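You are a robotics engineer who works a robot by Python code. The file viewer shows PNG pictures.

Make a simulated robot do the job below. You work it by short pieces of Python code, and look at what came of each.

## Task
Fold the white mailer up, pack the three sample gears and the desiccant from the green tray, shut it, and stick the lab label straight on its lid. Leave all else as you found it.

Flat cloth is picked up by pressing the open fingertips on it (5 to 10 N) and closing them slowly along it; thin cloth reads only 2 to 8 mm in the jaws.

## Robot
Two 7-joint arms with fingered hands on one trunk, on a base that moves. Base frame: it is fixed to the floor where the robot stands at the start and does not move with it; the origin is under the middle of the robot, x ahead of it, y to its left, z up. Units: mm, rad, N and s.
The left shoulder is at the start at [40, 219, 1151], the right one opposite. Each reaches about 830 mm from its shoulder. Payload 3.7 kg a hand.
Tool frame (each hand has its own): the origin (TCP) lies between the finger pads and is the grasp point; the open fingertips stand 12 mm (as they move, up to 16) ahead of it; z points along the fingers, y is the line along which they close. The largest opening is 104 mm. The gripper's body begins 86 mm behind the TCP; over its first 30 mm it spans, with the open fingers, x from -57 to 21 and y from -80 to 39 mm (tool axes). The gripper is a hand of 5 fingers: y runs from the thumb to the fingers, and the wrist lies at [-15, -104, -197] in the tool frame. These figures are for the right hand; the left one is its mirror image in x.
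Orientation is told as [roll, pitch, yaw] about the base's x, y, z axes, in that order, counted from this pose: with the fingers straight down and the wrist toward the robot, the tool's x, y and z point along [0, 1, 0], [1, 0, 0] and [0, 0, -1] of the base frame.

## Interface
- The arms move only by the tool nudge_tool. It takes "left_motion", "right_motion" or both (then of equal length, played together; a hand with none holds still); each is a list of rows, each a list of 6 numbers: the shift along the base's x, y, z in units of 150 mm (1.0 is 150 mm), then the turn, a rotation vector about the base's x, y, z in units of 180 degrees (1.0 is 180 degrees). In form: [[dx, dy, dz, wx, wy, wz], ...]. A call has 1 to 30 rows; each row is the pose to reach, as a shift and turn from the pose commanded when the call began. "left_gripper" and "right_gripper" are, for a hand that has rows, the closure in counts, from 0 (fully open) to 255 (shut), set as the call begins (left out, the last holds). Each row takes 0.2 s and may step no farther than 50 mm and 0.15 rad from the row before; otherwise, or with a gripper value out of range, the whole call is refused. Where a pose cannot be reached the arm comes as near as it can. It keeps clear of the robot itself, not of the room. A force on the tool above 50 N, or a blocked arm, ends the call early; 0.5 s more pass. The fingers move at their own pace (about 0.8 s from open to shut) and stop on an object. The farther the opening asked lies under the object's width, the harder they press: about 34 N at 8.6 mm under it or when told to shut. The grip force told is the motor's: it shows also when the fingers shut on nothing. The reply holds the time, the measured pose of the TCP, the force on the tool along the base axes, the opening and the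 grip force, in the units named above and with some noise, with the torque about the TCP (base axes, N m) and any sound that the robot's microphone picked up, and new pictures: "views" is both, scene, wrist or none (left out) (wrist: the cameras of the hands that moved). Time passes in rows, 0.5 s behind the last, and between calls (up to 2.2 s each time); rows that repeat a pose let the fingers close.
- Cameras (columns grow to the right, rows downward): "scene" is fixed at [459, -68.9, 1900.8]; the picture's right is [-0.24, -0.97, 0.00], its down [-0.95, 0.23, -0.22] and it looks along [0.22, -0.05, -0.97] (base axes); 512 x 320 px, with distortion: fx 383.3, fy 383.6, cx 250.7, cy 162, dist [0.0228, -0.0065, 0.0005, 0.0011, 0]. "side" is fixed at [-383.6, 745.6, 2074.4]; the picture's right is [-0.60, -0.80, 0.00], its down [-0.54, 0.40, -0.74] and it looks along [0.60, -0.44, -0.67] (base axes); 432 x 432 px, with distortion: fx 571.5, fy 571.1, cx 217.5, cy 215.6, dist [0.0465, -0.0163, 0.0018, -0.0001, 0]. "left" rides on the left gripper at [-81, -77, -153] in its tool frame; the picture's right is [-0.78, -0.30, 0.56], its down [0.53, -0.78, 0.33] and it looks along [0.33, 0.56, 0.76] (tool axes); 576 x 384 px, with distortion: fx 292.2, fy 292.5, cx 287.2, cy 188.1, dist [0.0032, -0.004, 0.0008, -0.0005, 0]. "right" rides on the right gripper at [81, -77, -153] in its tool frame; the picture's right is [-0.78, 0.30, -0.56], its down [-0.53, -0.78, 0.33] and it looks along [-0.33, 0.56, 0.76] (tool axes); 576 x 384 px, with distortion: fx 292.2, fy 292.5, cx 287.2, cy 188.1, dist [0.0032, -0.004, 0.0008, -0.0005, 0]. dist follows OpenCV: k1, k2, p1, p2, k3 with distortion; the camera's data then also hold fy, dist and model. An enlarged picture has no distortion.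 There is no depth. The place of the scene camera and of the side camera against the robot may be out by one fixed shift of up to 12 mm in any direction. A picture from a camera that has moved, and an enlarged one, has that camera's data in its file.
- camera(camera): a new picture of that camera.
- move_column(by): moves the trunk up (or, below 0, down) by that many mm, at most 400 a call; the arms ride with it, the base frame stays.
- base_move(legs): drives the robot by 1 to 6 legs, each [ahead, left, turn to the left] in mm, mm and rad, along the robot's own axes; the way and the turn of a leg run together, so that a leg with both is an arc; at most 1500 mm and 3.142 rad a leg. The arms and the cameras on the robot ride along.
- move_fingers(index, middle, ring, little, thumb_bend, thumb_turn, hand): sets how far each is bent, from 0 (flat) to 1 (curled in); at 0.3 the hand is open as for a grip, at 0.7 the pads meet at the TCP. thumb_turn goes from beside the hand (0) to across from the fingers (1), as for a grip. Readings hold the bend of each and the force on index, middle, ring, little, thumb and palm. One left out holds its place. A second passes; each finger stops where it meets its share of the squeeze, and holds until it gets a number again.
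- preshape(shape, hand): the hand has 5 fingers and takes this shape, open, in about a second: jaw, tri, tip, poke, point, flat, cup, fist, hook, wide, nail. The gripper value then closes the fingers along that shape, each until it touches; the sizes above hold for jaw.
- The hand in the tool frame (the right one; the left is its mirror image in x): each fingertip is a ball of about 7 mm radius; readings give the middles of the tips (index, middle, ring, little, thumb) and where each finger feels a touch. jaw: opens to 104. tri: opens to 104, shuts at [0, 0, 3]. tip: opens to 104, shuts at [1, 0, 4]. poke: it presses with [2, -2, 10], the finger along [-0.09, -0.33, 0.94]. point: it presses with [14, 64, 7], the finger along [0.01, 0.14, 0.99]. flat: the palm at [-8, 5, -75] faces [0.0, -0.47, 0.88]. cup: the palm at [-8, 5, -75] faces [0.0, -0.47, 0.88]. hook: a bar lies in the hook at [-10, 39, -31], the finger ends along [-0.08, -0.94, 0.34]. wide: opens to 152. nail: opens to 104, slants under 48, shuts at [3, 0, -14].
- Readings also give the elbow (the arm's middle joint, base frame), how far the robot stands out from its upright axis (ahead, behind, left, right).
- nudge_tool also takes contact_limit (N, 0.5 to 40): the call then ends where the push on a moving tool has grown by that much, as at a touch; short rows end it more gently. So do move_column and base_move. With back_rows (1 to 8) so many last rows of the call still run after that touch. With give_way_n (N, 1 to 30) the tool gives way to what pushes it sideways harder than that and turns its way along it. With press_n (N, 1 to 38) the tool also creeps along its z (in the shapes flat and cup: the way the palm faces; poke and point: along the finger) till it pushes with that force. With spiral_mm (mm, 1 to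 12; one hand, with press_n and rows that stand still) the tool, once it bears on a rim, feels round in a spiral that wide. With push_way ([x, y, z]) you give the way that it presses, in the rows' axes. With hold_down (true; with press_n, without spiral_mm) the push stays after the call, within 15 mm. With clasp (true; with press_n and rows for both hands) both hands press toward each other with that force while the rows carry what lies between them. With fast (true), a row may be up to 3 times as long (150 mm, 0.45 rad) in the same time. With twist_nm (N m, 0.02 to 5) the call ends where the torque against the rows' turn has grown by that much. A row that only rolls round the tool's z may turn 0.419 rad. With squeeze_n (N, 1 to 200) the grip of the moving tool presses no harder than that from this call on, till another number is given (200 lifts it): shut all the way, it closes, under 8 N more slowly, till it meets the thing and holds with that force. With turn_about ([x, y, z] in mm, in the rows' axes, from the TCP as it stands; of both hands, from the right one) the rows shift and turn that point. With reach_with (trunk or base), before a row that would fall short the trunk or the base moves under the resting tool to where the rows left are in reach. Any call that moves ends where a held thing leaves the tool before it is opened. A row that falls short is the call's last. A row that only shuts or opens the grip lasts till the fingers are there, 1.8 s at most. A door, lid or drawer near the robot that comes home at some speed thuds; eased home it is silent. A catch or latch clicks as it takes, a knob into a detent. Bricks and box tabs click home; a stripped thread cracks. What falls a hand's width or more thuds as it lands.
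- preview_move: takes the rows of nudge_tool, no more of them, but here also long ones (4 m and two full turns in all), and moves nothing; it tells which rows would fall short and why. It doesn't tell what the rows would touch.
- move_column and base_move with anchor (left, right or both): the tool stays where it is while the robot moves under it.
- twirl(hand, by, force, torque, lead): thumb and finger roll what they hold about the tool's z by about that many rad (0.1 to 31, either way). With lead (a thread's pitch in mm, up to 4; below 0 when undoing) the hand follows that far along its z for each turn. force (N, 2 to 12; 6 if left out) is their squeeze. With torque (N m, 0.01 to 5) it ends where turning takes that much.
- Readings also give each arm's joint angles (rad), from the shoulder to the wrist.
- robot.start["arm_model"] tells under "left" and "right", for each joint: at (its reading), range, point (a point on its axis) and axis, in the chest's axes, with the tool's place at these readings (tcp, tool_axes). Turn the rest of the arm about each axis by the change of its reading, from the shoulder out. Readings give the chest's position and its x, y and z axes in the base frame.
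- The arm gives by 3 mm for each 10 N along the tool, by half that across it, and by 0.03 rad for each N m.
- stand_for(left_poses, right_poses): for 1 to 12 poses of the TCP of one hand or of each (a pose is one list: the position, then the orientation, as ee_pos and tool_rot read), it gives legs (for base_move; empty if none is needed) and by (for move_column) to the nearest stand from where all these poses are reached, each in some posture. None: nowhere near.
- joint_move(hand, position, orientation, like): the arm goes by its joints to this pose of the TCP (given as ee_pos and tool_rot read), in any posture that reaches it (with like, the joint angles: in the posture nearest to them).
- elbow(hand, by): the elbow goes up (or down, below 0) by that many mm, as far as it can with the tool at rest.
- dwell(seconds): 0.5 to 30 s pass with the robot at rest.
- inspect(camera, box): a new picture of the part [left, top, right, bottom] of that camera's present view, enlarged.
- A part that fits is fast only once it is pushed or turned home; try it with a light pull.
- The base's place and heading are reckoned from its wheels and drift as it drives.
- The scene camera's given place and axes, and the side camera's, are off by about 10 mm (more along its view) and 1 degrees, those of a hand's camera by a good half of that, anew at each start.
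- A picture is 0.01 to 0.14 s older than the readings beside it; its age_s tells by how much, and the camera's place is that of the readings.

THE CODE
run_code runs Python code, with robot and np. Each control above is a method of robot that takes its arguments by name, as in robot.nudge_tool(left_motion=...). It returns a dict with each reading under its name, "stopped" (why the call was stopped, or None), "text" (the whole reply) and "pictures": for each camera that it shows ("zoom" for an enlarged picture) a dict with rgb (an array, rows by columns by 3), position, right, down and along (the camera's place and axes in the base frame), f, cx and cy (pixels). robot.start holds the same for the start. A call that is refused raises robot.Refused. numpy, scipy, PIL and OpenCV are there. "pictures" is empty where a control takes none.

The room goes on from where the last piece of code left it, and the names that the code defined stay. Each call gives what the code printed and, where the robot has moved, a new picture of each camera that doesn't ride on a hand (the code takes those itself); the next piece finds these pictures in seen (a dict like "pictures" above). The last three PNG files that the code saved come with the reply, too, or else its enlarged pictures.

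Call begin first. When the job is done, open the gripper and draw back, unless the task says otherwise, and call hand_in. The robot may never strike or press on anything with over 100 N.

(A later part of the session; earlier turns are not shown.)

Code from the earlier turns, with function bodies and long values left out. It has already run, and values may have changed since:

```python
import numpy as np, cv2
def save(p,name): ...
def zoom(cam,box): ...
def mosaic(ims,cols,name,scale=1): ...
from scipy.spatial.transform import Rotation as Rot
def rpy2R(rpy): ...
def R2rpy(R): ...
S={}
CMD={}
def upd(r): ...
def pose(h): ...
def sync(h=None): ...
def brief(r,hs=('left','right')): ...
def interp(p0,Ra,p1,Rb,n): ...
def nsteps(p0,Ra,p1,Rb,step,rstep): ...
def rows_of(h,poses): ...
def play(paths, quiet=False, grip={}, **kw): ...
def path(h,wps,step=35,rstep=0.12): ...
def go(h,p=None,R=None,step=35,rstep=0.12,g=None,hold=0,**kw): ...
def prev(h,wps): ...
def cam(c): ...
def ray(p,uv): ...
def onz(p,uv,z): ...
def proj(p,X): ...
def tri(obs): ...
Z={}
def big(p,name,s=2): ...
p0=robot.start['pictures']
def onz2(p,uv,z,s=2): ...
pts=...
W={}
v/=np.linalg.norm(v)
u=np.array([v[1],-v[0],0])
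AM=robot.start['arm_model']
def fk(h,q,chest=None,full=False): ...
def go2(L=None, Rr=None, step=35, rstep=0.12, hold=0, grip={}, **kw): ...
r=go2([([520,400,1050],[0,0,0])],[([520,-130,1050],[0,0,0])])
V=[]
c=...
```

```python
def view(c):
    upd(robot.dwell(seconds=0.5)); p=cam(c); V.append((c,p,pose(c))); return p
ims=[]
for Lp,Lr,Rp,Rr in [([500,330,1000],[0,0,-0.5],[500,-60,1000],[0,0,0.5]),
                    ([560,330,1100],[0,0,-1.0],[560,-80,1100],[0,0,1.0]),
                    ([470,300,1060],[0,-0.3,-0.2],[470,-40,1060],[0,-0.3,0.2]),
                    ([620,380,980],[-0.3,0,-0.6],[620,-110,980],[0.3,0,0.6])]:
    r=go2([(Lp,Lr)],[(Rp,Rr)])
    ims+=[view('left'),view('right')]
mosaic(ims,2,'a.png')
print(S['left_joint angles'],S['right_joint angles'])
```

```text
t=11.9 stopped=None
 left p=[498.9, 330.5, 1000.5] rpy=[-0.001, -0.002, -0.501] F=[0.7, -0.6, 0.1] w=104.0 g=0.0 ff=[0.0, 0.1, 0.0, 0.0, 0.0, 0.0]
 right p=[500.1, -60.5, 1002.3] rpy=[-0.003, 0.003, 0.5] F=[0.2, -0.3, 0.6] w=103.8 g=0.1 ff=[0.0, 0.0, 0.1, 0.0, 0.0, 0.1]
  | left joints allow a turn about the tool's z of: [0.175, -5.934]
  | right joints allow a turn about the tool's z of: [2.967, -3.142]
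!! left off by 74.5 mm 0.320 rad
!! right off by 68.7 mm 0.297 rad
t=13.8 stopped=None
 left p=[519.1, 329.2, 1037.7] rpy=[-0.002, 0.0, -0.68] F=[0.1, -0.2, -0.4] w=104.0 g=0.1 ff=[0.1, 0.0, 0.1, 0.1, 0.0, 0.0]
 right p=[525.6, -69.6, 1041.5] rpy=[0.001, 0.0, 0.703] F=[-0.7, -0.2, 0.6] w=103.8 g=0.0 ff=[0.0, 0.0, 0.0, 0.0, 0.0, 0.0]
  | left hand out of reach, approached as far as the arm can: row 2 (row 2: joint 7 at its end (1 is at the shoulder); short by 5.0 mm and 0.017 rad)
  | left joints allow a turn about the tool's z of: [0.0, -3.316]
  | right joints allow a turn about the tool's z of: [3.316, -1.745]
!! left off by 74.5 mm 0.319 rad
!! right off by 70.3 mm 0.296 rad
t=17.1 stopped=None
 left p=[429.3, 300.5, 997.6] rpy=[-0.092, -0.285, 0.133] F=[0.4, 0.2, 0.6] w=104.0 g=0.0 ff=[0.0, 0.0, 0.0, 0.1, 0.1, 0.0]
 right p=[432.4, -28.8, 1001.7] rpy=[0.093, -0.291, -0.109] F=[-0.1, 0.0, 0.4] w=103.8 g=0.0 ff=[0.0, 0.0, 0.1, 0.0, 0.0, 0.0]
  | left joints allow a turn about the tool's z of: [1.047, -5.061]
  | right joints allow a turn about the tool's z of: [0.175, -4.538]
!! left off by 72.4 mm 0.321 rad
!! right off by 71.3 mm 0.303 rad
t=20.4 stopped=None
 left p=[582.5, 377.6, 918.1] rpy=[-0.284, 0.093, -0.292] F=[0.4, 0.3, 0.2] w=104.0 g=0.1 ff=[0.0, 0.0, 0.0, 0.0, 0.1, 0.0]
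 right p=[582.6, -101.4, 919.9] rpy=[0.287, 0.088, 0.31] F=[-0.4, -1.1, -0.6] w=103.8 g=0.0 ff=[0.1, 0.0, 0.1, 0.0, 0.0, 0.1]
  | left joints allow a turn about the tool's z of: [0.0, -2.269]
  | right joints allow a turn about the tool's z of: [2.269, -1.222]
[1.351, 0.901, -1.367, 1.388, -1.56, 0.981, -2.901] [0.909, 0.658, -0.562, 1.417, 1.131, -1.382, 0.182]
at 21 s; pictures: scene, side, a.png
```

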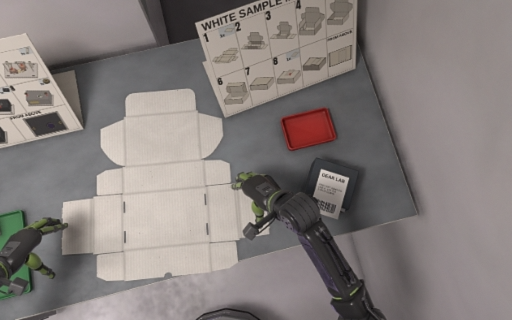

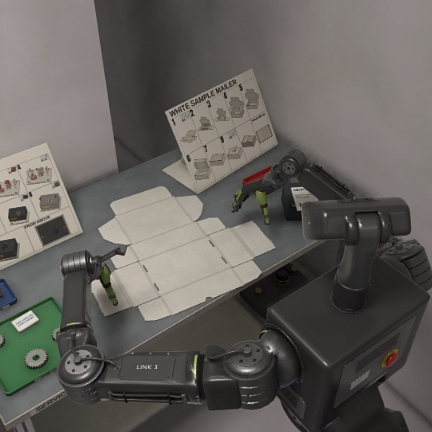

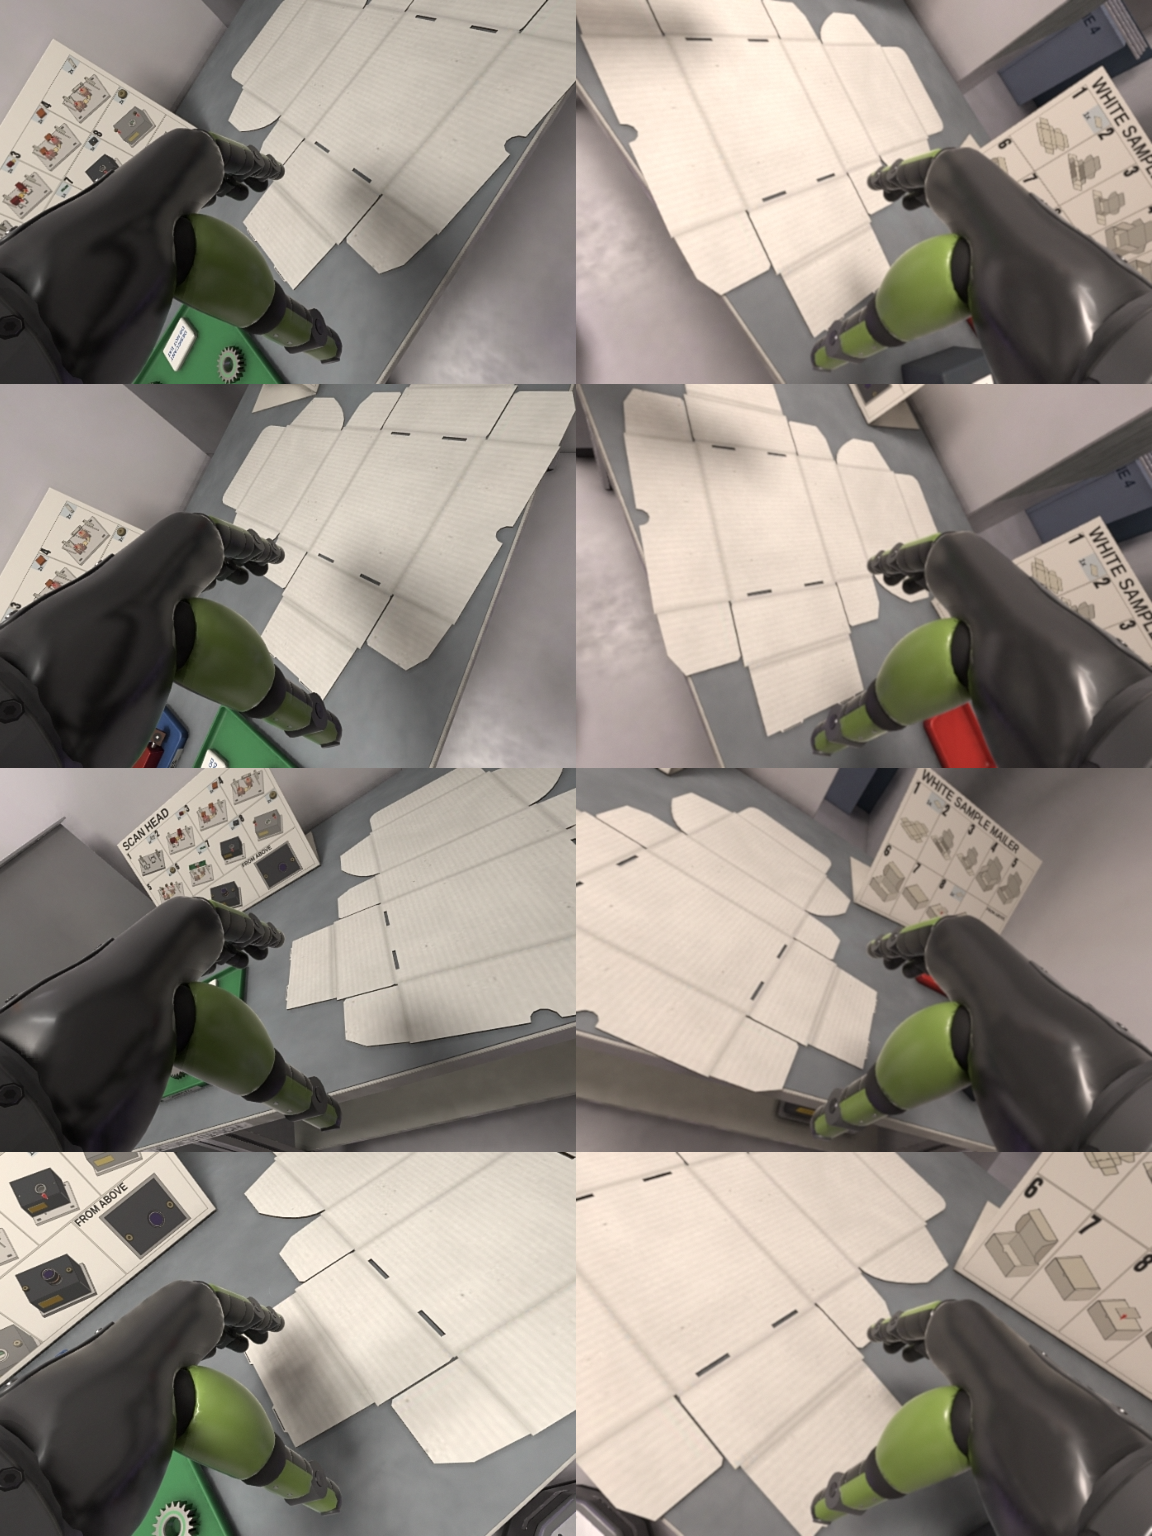

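```python
class Short(Exception): pass
def play(paths,quiet=False,grip={},tol=7,**kw):
    n=len(next(iter(paths.values())))
    for i in range(0,n,30):
        a=dict(kw)
        for h,ps in paths.items():
            a[h+'_motion']=rows_of(h,ps[i:i+30])
            if h in grip: a[h+'_gripper']=grip[h]
        r=upd(robot.nudge_tool(**a))
        for h,ps in paths.items(): CMD[h]=ps[i:i+30][-1]
        bad='out of reach' in r['text'] or 'short by' in r['text']
        if r['stopped'] or bad or 'press_n' in kw or 'give_way_n' in kw:
            for h in paths: sync(h)
        else:
            for h in paths:
                e=np.linalg.norm(pose(h)[0]-CMD[h][0]); er=Rot.from_matrix(pose(h)[1]@CMD[h][1].T).magnitude()
                if e>tol or er>0.08:
                    print('!! %s off by %.1f mm %.3f rad'%(h,e,er)); sync(h); bad=True
        if bad or (r['stopped'] and 'contact_limit' not in kw):
            brief(r,tuple(paths)); raise Short(r['stopped'])
        if r['stopped']: break
    if not quiet: brief(r,tuple(paths))
    return r
sync()
r=go2([([500,420,1080],[0,0,0])],[([500,-130,1080],[0,0,0])])
from scipy.optimize import least_squares
def ik(h,p,R,q0,w=0.02):
    lo,hi=np.array(AM[h]['range']).T; q0=np.clip(q0,lo+0.01,hi-0.01)
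    def f(q):
        pp,RR=fk(h,q); return np.r_[(pp-p)/100,Rot.from_matrix(RR@R.T).as_rotvec()*2,w*(q-q0)]
    s=least_squares(f,q0,bounds=(lo,hi)); pp,RR=fk(h,s.x)
    return s.x,np.linalg.norm(pp-p),Rot.from_matrix(RR@R.T).magnitude()
qR=np.array(S['right_joint angles']); qL=np.array(S['left_joint angles']); print(qL,qR)
print(fk('right',qR,full=True)[2])
for sg in ([1,1,-1,1,-1,1,-1],[1,1,1,1,1,1,1],[1,1,-1,1,-1,-1,-1],[1,1,1,1,1,-1,1]):
    p,R,pts=fk('left',qR*np.array(sg),full=True); print(sg,p,R2rpy(R),pts[3])
```

```text
t=23.7 stopped=None
 left p=[496.8, 419.8, 1078.7] rpy=[-0.001, -0.002, 0.001] F=[-0.9, 0.0, 0.9] w=104.0 g=0.0 ff=[0.0, 0.1, 0.0, 0.0, 0.1, 0.0]
 right p=[499.2, -128.7, 1079.3] rpy=[0.001, -0.002, -0.001] F=[0.3, 0.0, 0.9] w=103.8 g=0.0 ff=[0.0, 0.0, 0.1, 0.0, 0.0, 0.1]
  | left joints allow a turn about the tool's z of: [0.349, -2.618]
  | right joints allow a turn about the tool's z of: [2.618, -2.793]
[ 1.69  1.13 -1.31  1.93 -1.86  1.44 -2.35] [ 1.18  0.84 -0.62  1.96  1.01 -1.83  0.72]
[array([  41.7 ,  -18.9 , 1159.25]), array([  41.93,  -87.5 , 1159.39]), array([ 100.51, -158.56, 1135.51]), array([ 251.44, -316.6 , 1091.48]), array([ 308.06, -267.5 , 1151.05]), array([ 392.93, -139.97, 1278.26]), array([ 426.17, -140.02, 1234.4 ])]
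[1, 1, -1, 1, -1, 1, -1] [  92.06  807.41 1245.6 ] [ 0.43 -0.4   1.52] [ 232.93  596.12 1095.95]
[1, 1, 1, 1, 1, 1, 1] [ 496.7   390.86 1079.99] [-0.   -0.    0.01] [ 249.    580.75 1089.33]
[1, 1, -1, 1, -1, -1, -1] [ 231.9   427.43 1396.98] [-1.91  0.49 -0.25] [ 232.93  596.12 1095.95]
[1, 1, 1, 1, 1, -1, 1] [ 196.24  440.37 1380.29] [ 2.18 -0.02  1.94] [ 249.    580.75 1089.33]
at 24 s; pictures: scene, side
```

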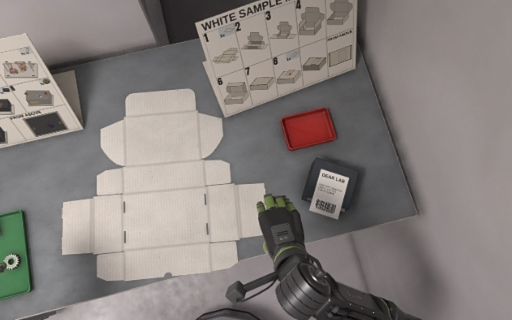

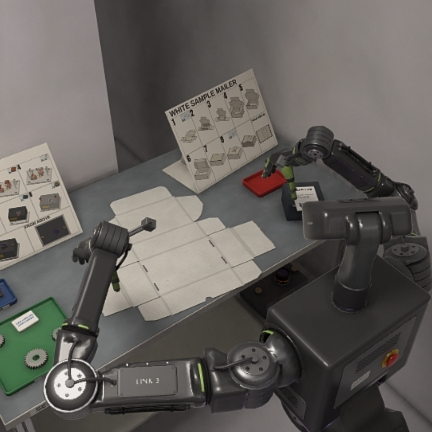

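```python
go('left',[450,400,1130],quiet=True)
q,e,er=ik('left',np.array([450,400,1130.]),rpy2R([0,0,0]),qR); print(q,e,er)
try:
    r=upd(robot.joint_move(hand='left',position=[450,400,1130],orientation=[0,0,0],like=[float(x) for x in q])); sync('left'); brief(r); print(S['left_joint angles'],S['left_elbow'],S['right_elbow'])
except robot.Refused as ex: print(ex)
```

```text
[ 1.28  0.89 -0.54  2.04  1.16 -1.98  0.77] 0.004649583417759135 1.084911234264311e-05
t=30.4 stopped=None
 left p=[450.9, 399.2, 1131.3] rpy=[-0.003, 0.003, 0.0] F=[-0.2, 1.0, 0.9] w=104.1 g=0.0 ff=[0.1, 0.0, 0.1, 0.0, 0.0, 0.1]
 right p=[499.5, -128.6, 1079.2] rpy=[0.001, -0.002, -0.001] F=[-0.6, 0.1, 0.4] w=103.8 g=0.1 ff=[0.0, 0.0, 0.0, 0.1, 0.1, 0.0]
[1.58, 1.073, -0.948, 2.03, 1.333, -1.733, 0.843] [203.4, 620.0, 1171.0] [249.0, -320.1, 1092.3]
at 30 s; pictures: scene, side
```

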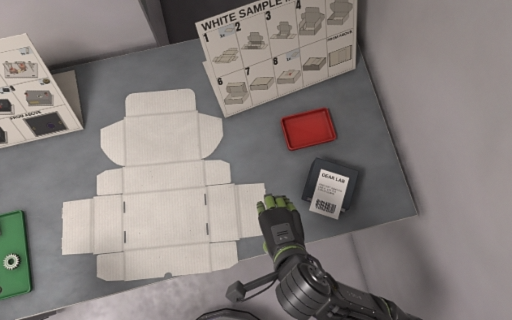

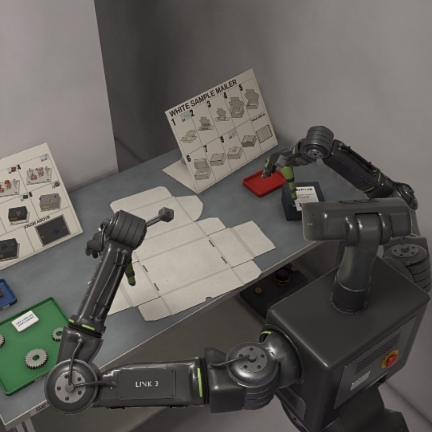

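```python
def rect(p,z,x0,x1,y0,y1,s=1.0):
    # picture from above: up=+x, left=+y
    xs=np.arange(x1,x0,-1/s); ys=np.arange(y1,y0,-1/s)
    X,Y=np.meshgrid(xs,ys,indexing='ij'); P=np.c_[X.ravel(),Y.ravel(),np.full(X.size,z)]-p['position']
    c=np.c_[P@p['right'],P@p['down'],P@p['along']]
    zz=np.maximum(c[:,2],1e-3); a=c[:,0]/zz; b=c[:,1]/zz; k1,k2,p1,p2,_=p.get('dist',np.zeros(5)); r2=np.minimum(a*a+b*b,4); f=1+k1*r2+k2*r2*r2
    ad=a*f+2*p1*a*b+p2*(r2+2*a*a); bd=b*f+p1*(r2+2*b*b)+2*p2*a*b
    mx=(ad*p['f']+p['cx']).reshape(X.shape).astype(np.float32); my=(bd*p.get('fy',p['f'])+p['cy']).reshape(X.shape).astype(np.float32)
    return cv2.remap(p['rgb'],mx,my,cv2.INTER_CUBIC)
BX=(380,1020,-180,460)
def r2w(uv,s=1.0): return np.array([BX[1]-uv[1]/s,BX[3]-uv[0]/s])
def w2r(X,s=1.0): return np.array([(BX[3]-X[1])*s,(BX[1]-X[0])*s])
ref=np.zeros_like(rect(Z['a'],850,*BX))
for k in 'cab':
    t=rect(Z[k],850,*BX); m=cv2.erode((t.sum(2)>0).astype(np.uint8),np.ones((5,5)))>0; ref[m]=t[m]
feat={n:W[n][:2] for n in ['innL_B','innL_F','innR_B','innR_F','earFL3','earBL1','earBR1','wingL1','wingR1','lidTL','lidTR','notch','lidBL','lidBR','sideL_F','sideR_F','sideL_B','sideR_B','tuckT1','tuckT2','baseFL','baseFR','baseBL','baseBR']}
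for a in('L1','L2','R1','R2'): feat['slot'+a]=(W['slot'+a+'a']+W['slot'+a+'b'])[:2]/2
side_z=[zoom('side',b) for b in ([80,175,210,305],[160,175,290,305])]
allv=[(c,p) for c,p,_ in V]+[('side',p0['side'])]+[('side',q) for q in side_z]
def gray(i): return cv2.GaussianBlur(cv2.cvtColor(i,cv2.COLOR_RGB2GRAY).astype(np.float32),(0,0),1.0)
G=gray(ref); OBS=[]; ims=[]
for vi,(c,p) in enumerate(allv):
    t=rect(p,850,*BX); g=gray(t); valid=t.sum(2)>0; t=t.copy()
    for n,X in feat.items():
        uv=np.round(w2r(X)).astype(int); h=20; sr=28
        if uv.min()<h+sr or uv[0]>G.shape[1]-h-sr-1 or uv[1]>G.shape[0]-h-sr-1: continue
        T=G[uv[1]-h:uv[1]+h+1,uv[0]-h:uv[0]+h+1]; I=g[uv[1]-h-sr:uv[1]+h+sr+1,uv[0]-h-sr:uv[0]+h+sr+1]
        M=cv2.matchTemplate(I,T,cv2.TM_CCOEFF_NORMED); j,i=np.unravel_index(M.argmax(),M.shape)
        if M[j,i]<0.85 or min(i,j)==0 or max(i,j)==2*sr: continue
        di=(M[j,i-1]-M[j,i+1])/(2*(M[j,i-1]-2*M[j,i]+M[j,i+1])); dj=(M[j-1,i]-M[j+1,i])/(2*(M[j-1,i]-2*M[j,i]+M[j+1,i]))
        q=uv+np.array([i+di-sr,j+dj-sr]); qi=q.astype(int)
        if not valid[qi[1]-h:qi[1]+h,qi[0]-h:qi[0]+h].all(): continue
        OBS.append((vi,n,proj(p,np.r_[r2w(q),850])[0],r2w(uv))); cv2.circle(t,tuple(qi),4,(255,0,0),1); cv2.line(t,tuple(qi),tuple(uv),(0,0,255),1)
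    ims.append(t)
print(len(OBS)); mosaic([ref]+ims[:11],4,'a.png',0.6)
```

```text
130
at 30 s; pictures: a.png
```

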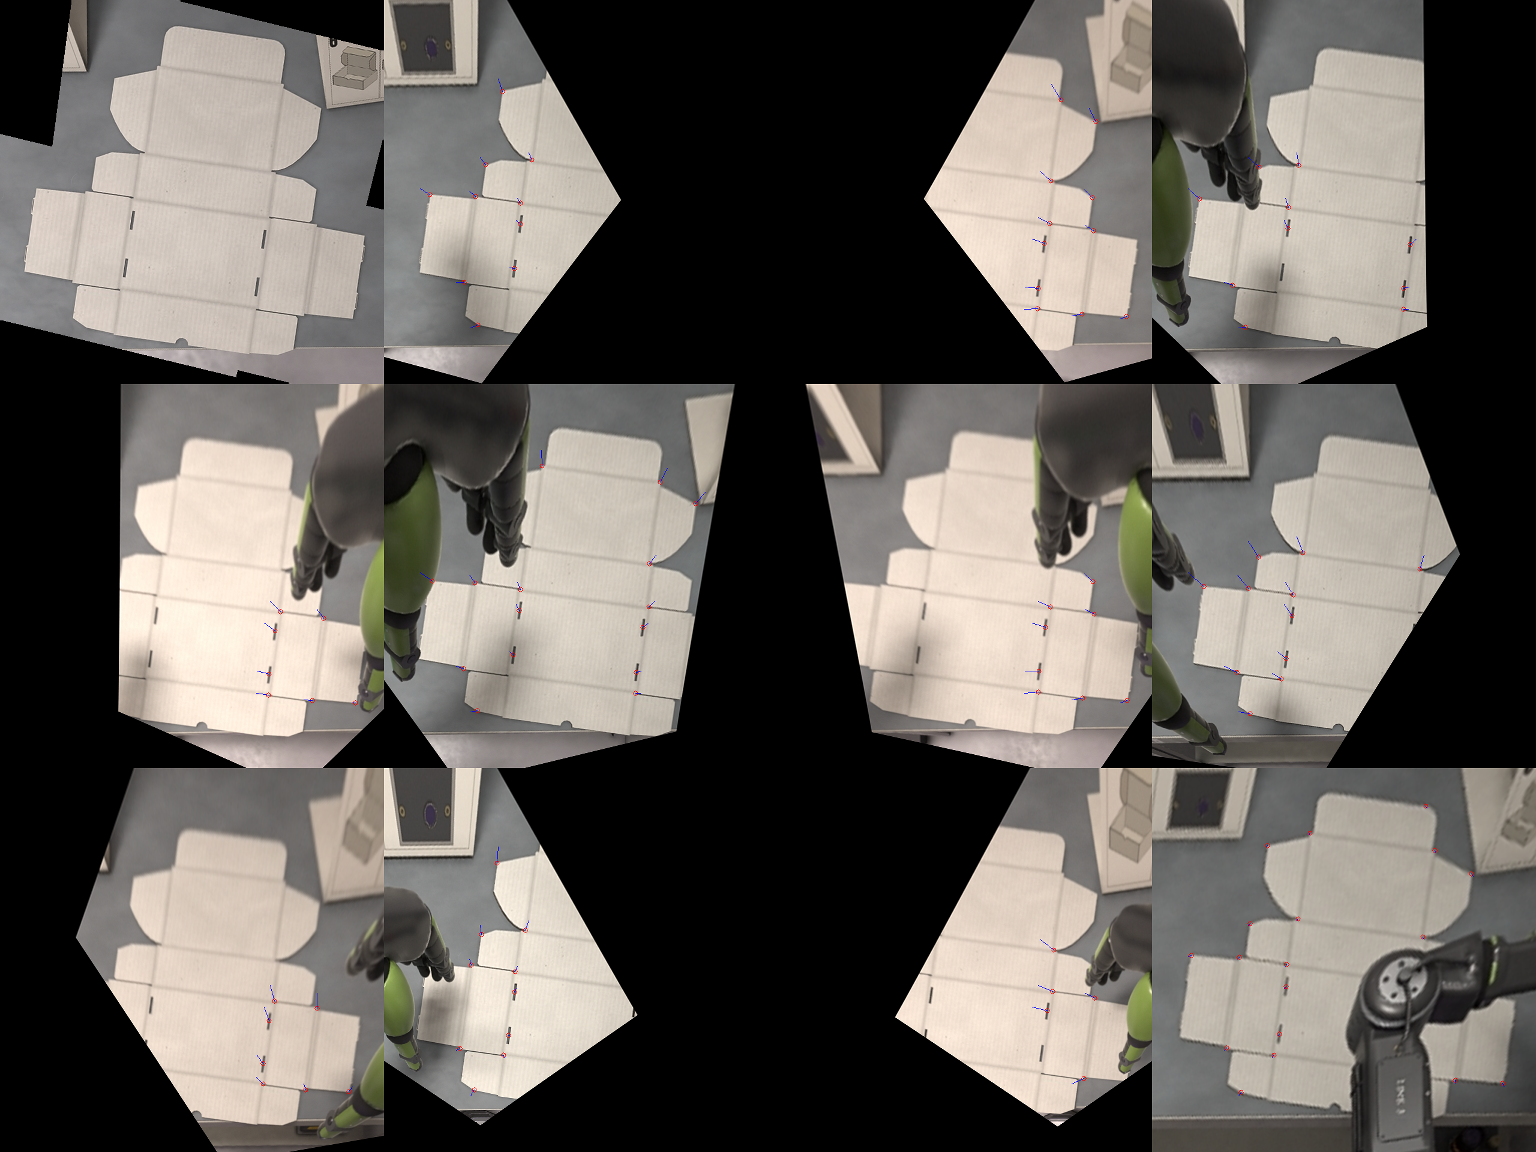

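```python
CAL={c:np.zeros(6) for c in('scene','side','left','right')}
def fix(p,c,cal=None):
    d=CAL[c] if cal is None else cal
    A=np.array([p['right'],p['down'],p['along']]).T
    q=dict(p); q['position']=np.array(p['position'])+A@d[:3]; B=A@Rot.from_rotvec(d[3:]/1000).as_matrix()
    q['right'],q['down'],q['along']=B.T; return q
print({k:v for k,v in V[0][1].items() if k in('right','down','along')})
names=list(feat)
sc=p0['scene']
def BA(OBS,refobs,z0,zfix=None):
    cams=list(CAL)
    def f(x):
        cal={c:x[6*i:6*i+6] for i,c in enumerate(cams)}; z=x[24]; P=x[25:].reshape(-1,2); res=[]
        for vi,(c,p) in enumerate(allv):
            o=[ob for ob in OBS if ob[0]==vi]
            if not o: continue
            X=np.array([np.r_[P[names.index(ob[1])],z] for ob in o]); uv=np.array([ob[2] for ob in o])
            res.append(((proj(fix(p,c,cal[c]),X)-uv)/(0.6 if p['f']<600 else 1.0)).ravel())
        res.append(((proj(fix(sc,'scene',cal['scene']),np.c_[P,np.full(len(P),z)])-refobs)/0.1).ravel())
        for c in cams:
            s=(12,17) if c in('scene','side') else (4,9)
            res+= [cal[c][:3]/s[0],cal[c][3:]/s[1]]
        if zfix is not None: res.append([(z-zfix)/0.3])
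        return np.concatenate(res)
    x0=np.r_[np.concatenate([CAL[c] for c in cams]),z0,onz(fix(sc,'scene'),refobs,z0)[:,:2].ravel()]
    s=least_squares(f,x0,loss='soft_l1',x_scale=1.0)
    for i,c in enumerate(cams): CAL[c]=s.x[6*i:6*i+6]
    print('z',s.x[24],'rms',np.sqrt(np.mean(s.fun**2)),np.median(abs(s.fun)),CAL)
    return s.x[24],s.x[25:].reshape(-1,2)
def match(z,P):
    ref=np.zeros_like(rect(Z['a'],850,*BX))
    for k in 'cab':
        t=rect(fix(Z[k],'scene'),z,*BX); m=cv2.erode((t.sum(2)>0).astype(np.uint8),np.ones((5,5)))>0; ref[m]=t[m]
    G=gray(ref); OBS=[]; ims=[ref]; Pn=np.array([r2w(np.round(w2r(X))) for X in P])
    for vi,(c,p) in enumerate(allv):
        pc=fix(p,c); t=rect(pc,z,*BX); g=gray(t); valid=t.sum(2)>0; t=t.copy()
        for n,X in zip(names,Pn):
            uv=np.round(w2r(X)).astype(int); h=14; sr=10
            T=G[uv[1]-h:uv[1]+h+1,uv[0]-h:uv[0]+h+1]; I=g[uv[1]-h-sr:uv[1]+h+sr+1,uv[0]-h-sr:uv[0]+h+sr+1]
            if I.shape!=(2*(h+sr)+1,)*2: continue
            M=cv2.matchTemplate(I,T,cv2.TM_CCOEFF_NORMED); j,i=np.unravel_index(M.argmax(),M.shape)
            if M[j,i]<0.88 or min(i,j)==0 or max(i,j)==2*sr: continue
            di=(M[j,i-1]-M[j,i+1])/(2*(M[j,i-1]-2*M[j,i]+M[j,i+1])); dj=(M[j-1,i]-M[j+1,i])/(2*(M[j-1,i]-2*M[j,i]+M[j+1,i]))
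            q=uv+np.array([i+di-sr,j+dj-sr]); qi=q.astype(int)
            if not valid[qi[1]-h:qi[1]+h,qi[0]-h:qi[0]+h].all(): continue
            OBS.append((vi,n,proj(pc,np.r_[r2w(q),z])[0])); cv2.circle(t,tuple(qi),4,(255,0,0),1); cv2.line(t,tuple(qi),tuple(uv),(0,0,255),1)
        ims.append(t)
    return OBS,proj(fix(sc,'scene'),np.c_[Pn,np.full(len(Pn),z)]),ims
refobs=proj(sc,np.array([np.r_[r2w(np.round(w2r(feat[n]))),850] for n in names]))
z,P=BA(OBS,refobs,835)
for it in range(2):
    OBS,refobs,ims=match(z,P); print(len(OBS)); z,P=BA(OBS,refobs,z)
mosaic(ims[:12],4,'a.png',0.6)
```

```text
{'right': array([-0.29, -0.78, -0.56]), 'down': array([-0.78,  0.53, -0.33]), 'along': array([ 0.55,  0.34, -0.76])}
z 824.7197828886989 rms 0.9116036339144196 0.34725448804794706 {'scene': array([ 1.5 ,  0.05, 15.08,  9.56,  6.52, -9.06]), 'side': array([ 5.74,  7.66, -9.98,  0.19, -1.2 , -6.4 ]), 'left': array([ 0.18, -3.04, -1.77, -8.6 , -8.07,  0.98]), 'right': array([ 2.09, -9.54, -6.46, -3.24,  0.35, -2.46])}
194
z 824.122983182555 rms 0.9098829909044394 0.39739033693441195 {'scene': array([ -1.24,   0.39,  13.97,  10.37,   8.62, -10.12]), 'side': array([  7.38,   7.35, -11.28,  -0.02,  -2.51,  -6.64]), 'left': array([-0.42, -0.87, -0.96, -5.24, -6.79, -0.82]), 'right': array([ 1.88, -9.4 , -6.31, -2.44,  1.13, -2.09])}
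195
z 824.1644723362759 rms 0.9123839635676371 0.40985204235338046 {'scene': array([  0.41,  -0.6 ,  15.47,   9.4 ,   7.  , -10.14]), 'side': array([ 5.75,  6.98, -9.64, -0.24, -1.65, -6.97]), 'left': array([-0.77, -2.05, -1.28, -7.31, -6.05,  0.02]), 'right': array([ 2.11, -9.74, -5.92, -3.  ,  0.66, -2.44])}
at 30 s; pictures: a.png
```

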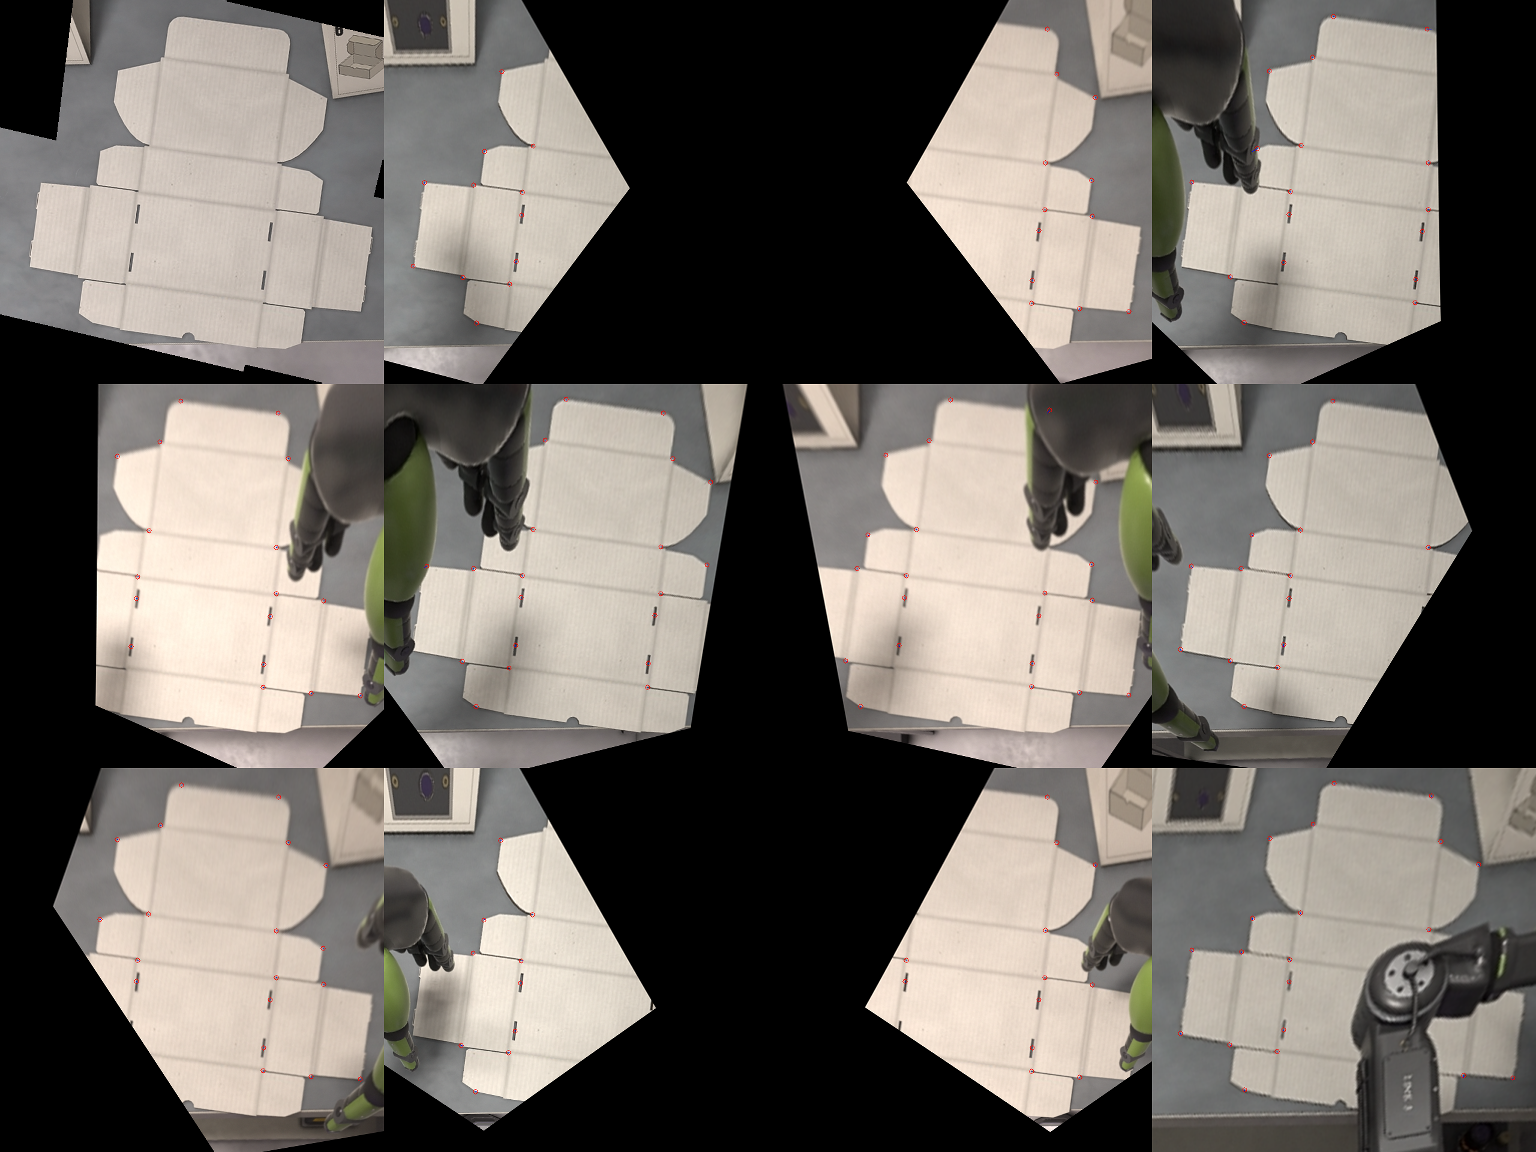

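```python
prev('right',[([560,60,1080],[1.57,0,-0.5])])
go('right',[560,60,1080],[1.57,0,-0.5])
def zoomat(c,X,half_mm):
    base=p0[c] if c in p0 else cam(c)
    pc=fix(base,c); uv=proj(pc,X)[0]; d=(np.array(X)-pc['position'])@pc['along']; hh=half_mm*pc['f']/d
    H,Wd=base['rgb'].shape[:2]; hw=hh*Wd/H
    x0=np.clip(uv[0]-hw,0,max(0,Wd-2*hw)); y0=np.clip(uv[1]-hh,0,max(0,H-2*hh))
    return fix(zoom(c,[x0,y0,min(Wd,x0+2*hw),min(H,y0+2*hh)]),c)
def toolview(pz,h,x=5,rng=(-140,130,-170,50),s=2.5):
    # rectify on the tool's y-z plane
    p,R=pose(h); ys=np.arange(rng[0],rng[1],1/s); zs=np.arange(rng[2],rng[3],1/s); Zz,Y=np.meshgrid(zs,ys,indexing='ij')
    P=p+np.c_[np.full(Y.size,x),Y.ravel(),Zz.ravel()]@R.T; uv=proj(pz,P).astype(np.float32)
    im=cv2.remap(pz['rgb'],uv[:,0].reshape(Y.shape),uv[:,1].reshape(Y.shape),cv2.INTER_CUBIC)
    for y in range(-100,101,50): cv2.line(im,(int((y-rng[0])*s),0),(int((y-rng[0])*s),im.shape[0]),(0,120,255),1)
    for zz in range(-150,51,50): cv2.line(im,(0,int((zz-rng[2])*s)),(im.shape[1],int((zz-rng[2])*s)),(0,120,255),1)
    for t in S[h+'_fingertips']: cv2.circle(im,(int((t[1]-rng[0])*s),int((t[2]-rng[2])*s)),int(7*s),(255,0,0),1)
    return im
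ims=[]
for sh in ['jaw','point','poke','flat','hook','nail']:
    r=upd(robot.preshape(shape=sh,hand='right')); print(sh,S['right_bend'],S['right_fingertips'],S['right_width'])
    p,R=pose('right'); pz=zoomat('scene',p+R@np.array([0,0,-50]),130); im=toolview(pz,'right',s=2); cv2.putText(im,sh,(5,20),0,0.7,(255,255,0),2); ims.append(im)
mosaic(ims,3,'a.png')
```

```text
every row is in reach
right fingertips at the last pose, as now bent (base frame): [[613.0, 37.0, 1087.0], [614.0, 37.0, 1070.0], [612.0, 34.0, 1053.0], [601.0, 18.0, 1038.0], [510.0, 92.0, 1081.0]]
t=34.1 stopped=None
 right p=[561.1, 63.6, 1082.7] rpy=[1.57, 0.001, -0.502] F=[0.3, 0.0, 0.7] w=103.8 g=0.1 ff=[0.0, 0.0, 0.1, 0.1, 0.0, 0.0]
  | right joints allow a turn about the tool's z of: [2.094, -5.934]
jaw [0.3, 0.3, 0.3, 0.3, 0.3, 0.97] [[6.4, 58.2, 2.7], [-11.1, 59.0, 3.8], [-27.9, 58.8, -0.7], [-43.3, 56.8, -19.1], [-0.4, -58.8, 1.2]] 103.8
point [0.28, 0.98, 0.96, 0.95, 0.97, 0.59] [[13.3, 64.0, -1.0], [-10.4, -6.8, -54.8], [-25.3, -10.3, -57.0], [-38.5, -10.4, -60.1], [18.1, 33.4, -27.0]] 0.0
poke [0.66, 0.92, 0.91, 0.92, 1.0, 0.93] [[1.8, 5.9, 5.7], [-8.4, -2.7, -44.8], [-25.8, -7.0, -49.8], [-39.6, -8.9, -55.4], [10.3, 0.9, -37.0]] 0.0
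flat [0.03, 0.01, 0.09, 0.17, 0.34, 0.13] [[9.5, 93.8, -21.3], [-10.6, 103.6, -16.3], [-33.1, 88.7, -15.2], [-55.9, 66.3, -27.5], [43.8, 55.6, -46.3]] 96.4
hook [0.57, 0.49, 0.54, 0.62, 0.34, 0.14] [[8.2, 34.8, -15.4], [-9.9, 40.5, -7.2], [-29.0, 33.7, -14.9], [-47.6, 25.5, -30.9], [46.1, 51.8, -42.5]] 39.8
nail [0.33, 0.9, 0.93, 0.94, 0.32, 0.9] [[-0.3, 55.8, 2.7], [-9.6, -1.8, -43.4], [-25.0, -6.8, -52.2], [-36.8, -8.4, -58.0], [7.0, -53.0, 3.9]] 92.4
at 41 s; pictures: scene, side, a.png
```

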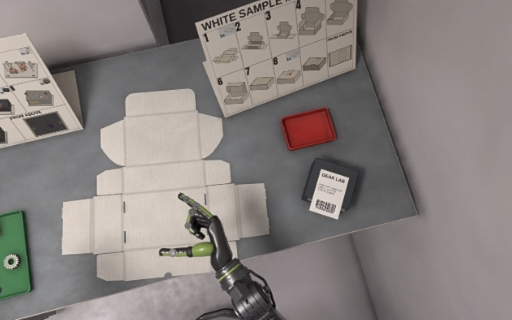

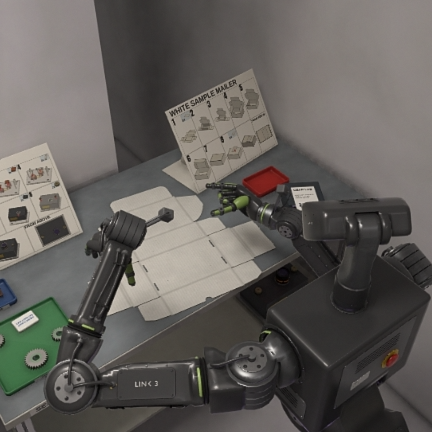

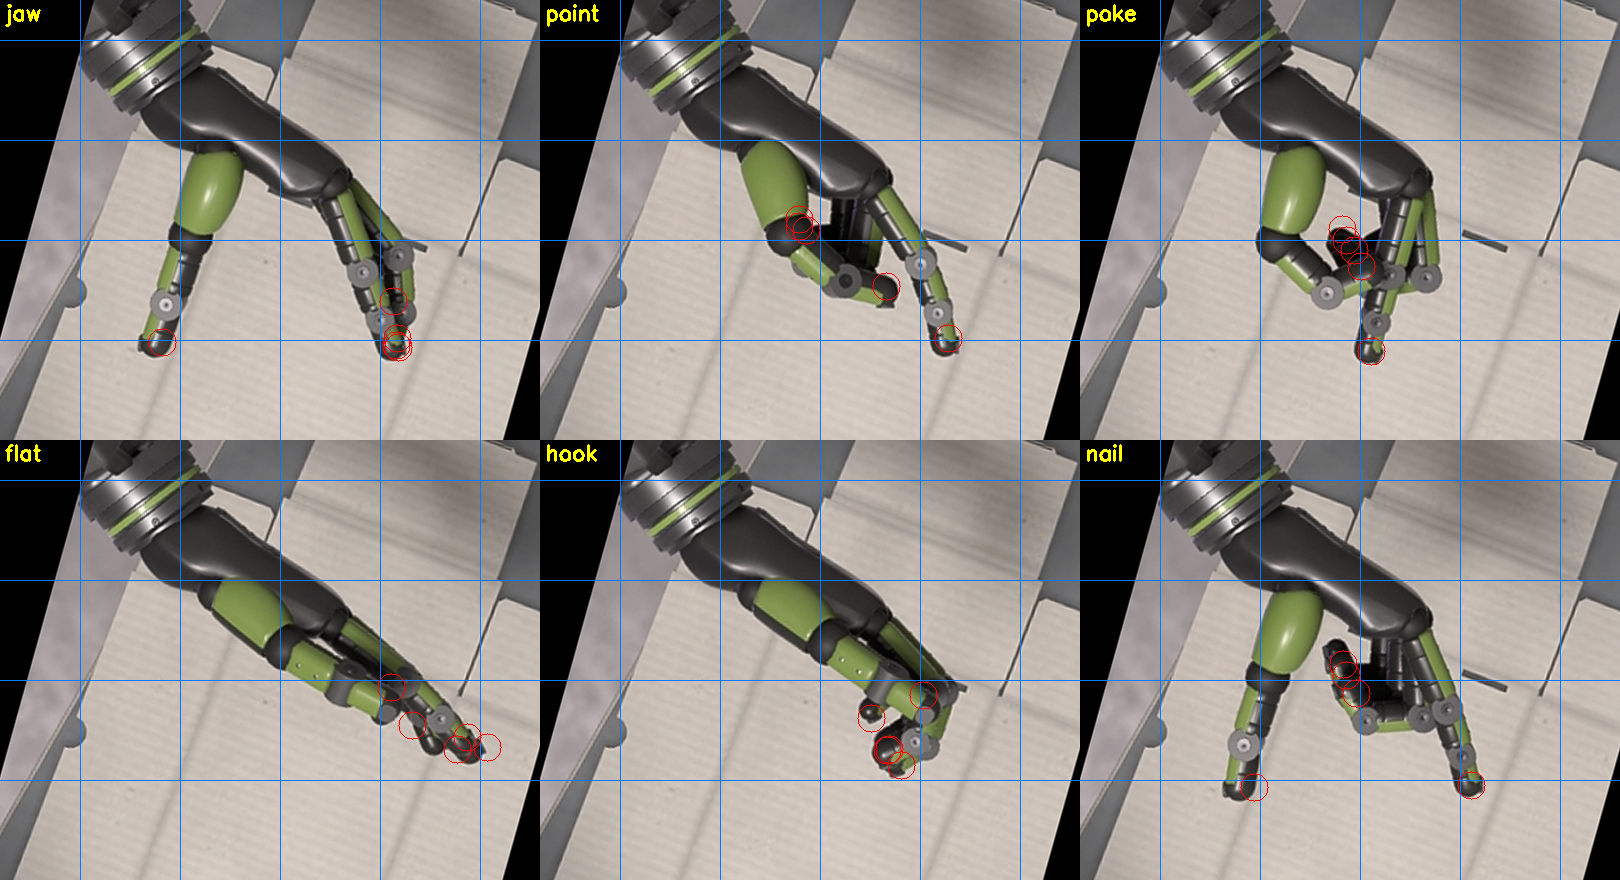

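```python
def grip(h,g,n=4,**kw): return play({h:[CMD[h]]*n},grip={h:g},quiet=True,**kw)
ims=[]
def shot(label,rng=(-70,70,-80,25),s=4):
    upd(robot.dwell(seconds=0.5))
    print(label,S['right_bend'],S['right_fingertips'],S['right_width'])
    p,R=pose('right'); pz=zoomat('scene',p+R@np.array([0,(rng[0]+rng[1])/2,(rng[2]+rng[3])/2]),72); im=toolview(pz,'right',x=2,rng=rng,s=s); cv2.putText(im,label,(5,20),0,0.7,(255,255,0),2); ims.append(im)
for g in (0,130,175,215,255):
    grip('right',g,squeeze_n=5); shot('nail %d'%g)
upd(robot.preshape(shape='jaw',hand='right')); grip('right',230); shot('jaw 230')
mosaic(ims,3,'a.png')
```

```text
nail 0 [0.31, 0.93, 0.95, 0.96, 0.3, 0.97] [[0.3, 58.4, 1.9], [-9.1, -3.1, -46.9], [-25.0, -6.9, -56.0], [-36.0, -7.6, -61.7], [0.0, -60.2, 2.0]] 97.2
nail 130 [0.58, 0.93, 0.95, 0.96, 0.38, 1.0] [[-0.1, 31.3, -12.5], [-8.7, -4.5, -46.2], [-24.4, -7.4, -56.0], [-35.7, -8.3, -62.4], [0.7, -33.5, -13.3]] 50.7
nail 175 [0.7, 0.93, 0.95, 0.96, 0.5, 1.0] [[1.9, 22.8, -14.1], [-8.7, -4.5, -46.2], [-24.4, -7.4, -56.0], [-35.7, -8.3, -62.4], [1.9, -23.6, -14.9]] 32.0
nail 215 [0.73, 0.93, 0.95, 0.96, 0.5, 1.0] [[3.3, 14.9, -13.3], [-8.7, -4.5, -46.2], [-24.7, -6.8, -55.1], [-36.7, -8.1, -61.3], [3.2, -16.0, -14.2]] 15.9
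nail 255 [0.76, 0.99, 1.0, 1.0, 0.5, 1.0] [[3.8, 4.3, -14.2], [-8.8, -2.6, -56.2], [-25.3, -7.3, -62.2], [-36.1, -6.9, -67.6], [2.5, -7.4, -15.2]] 0.1
jaw 230 [0.66, 0.66, 0.66, 0.66, 0.66, 1.0] [[6.5, 12.1, 3.7], [-11.5, 11.8, 3.8], [-27.5, 12.9, 1.0], [-41.6, 14.8, -11.9], [-0.1, -13.4, 3.2]] 10.0
at 59 s; pictures: scene, side, a.png
```

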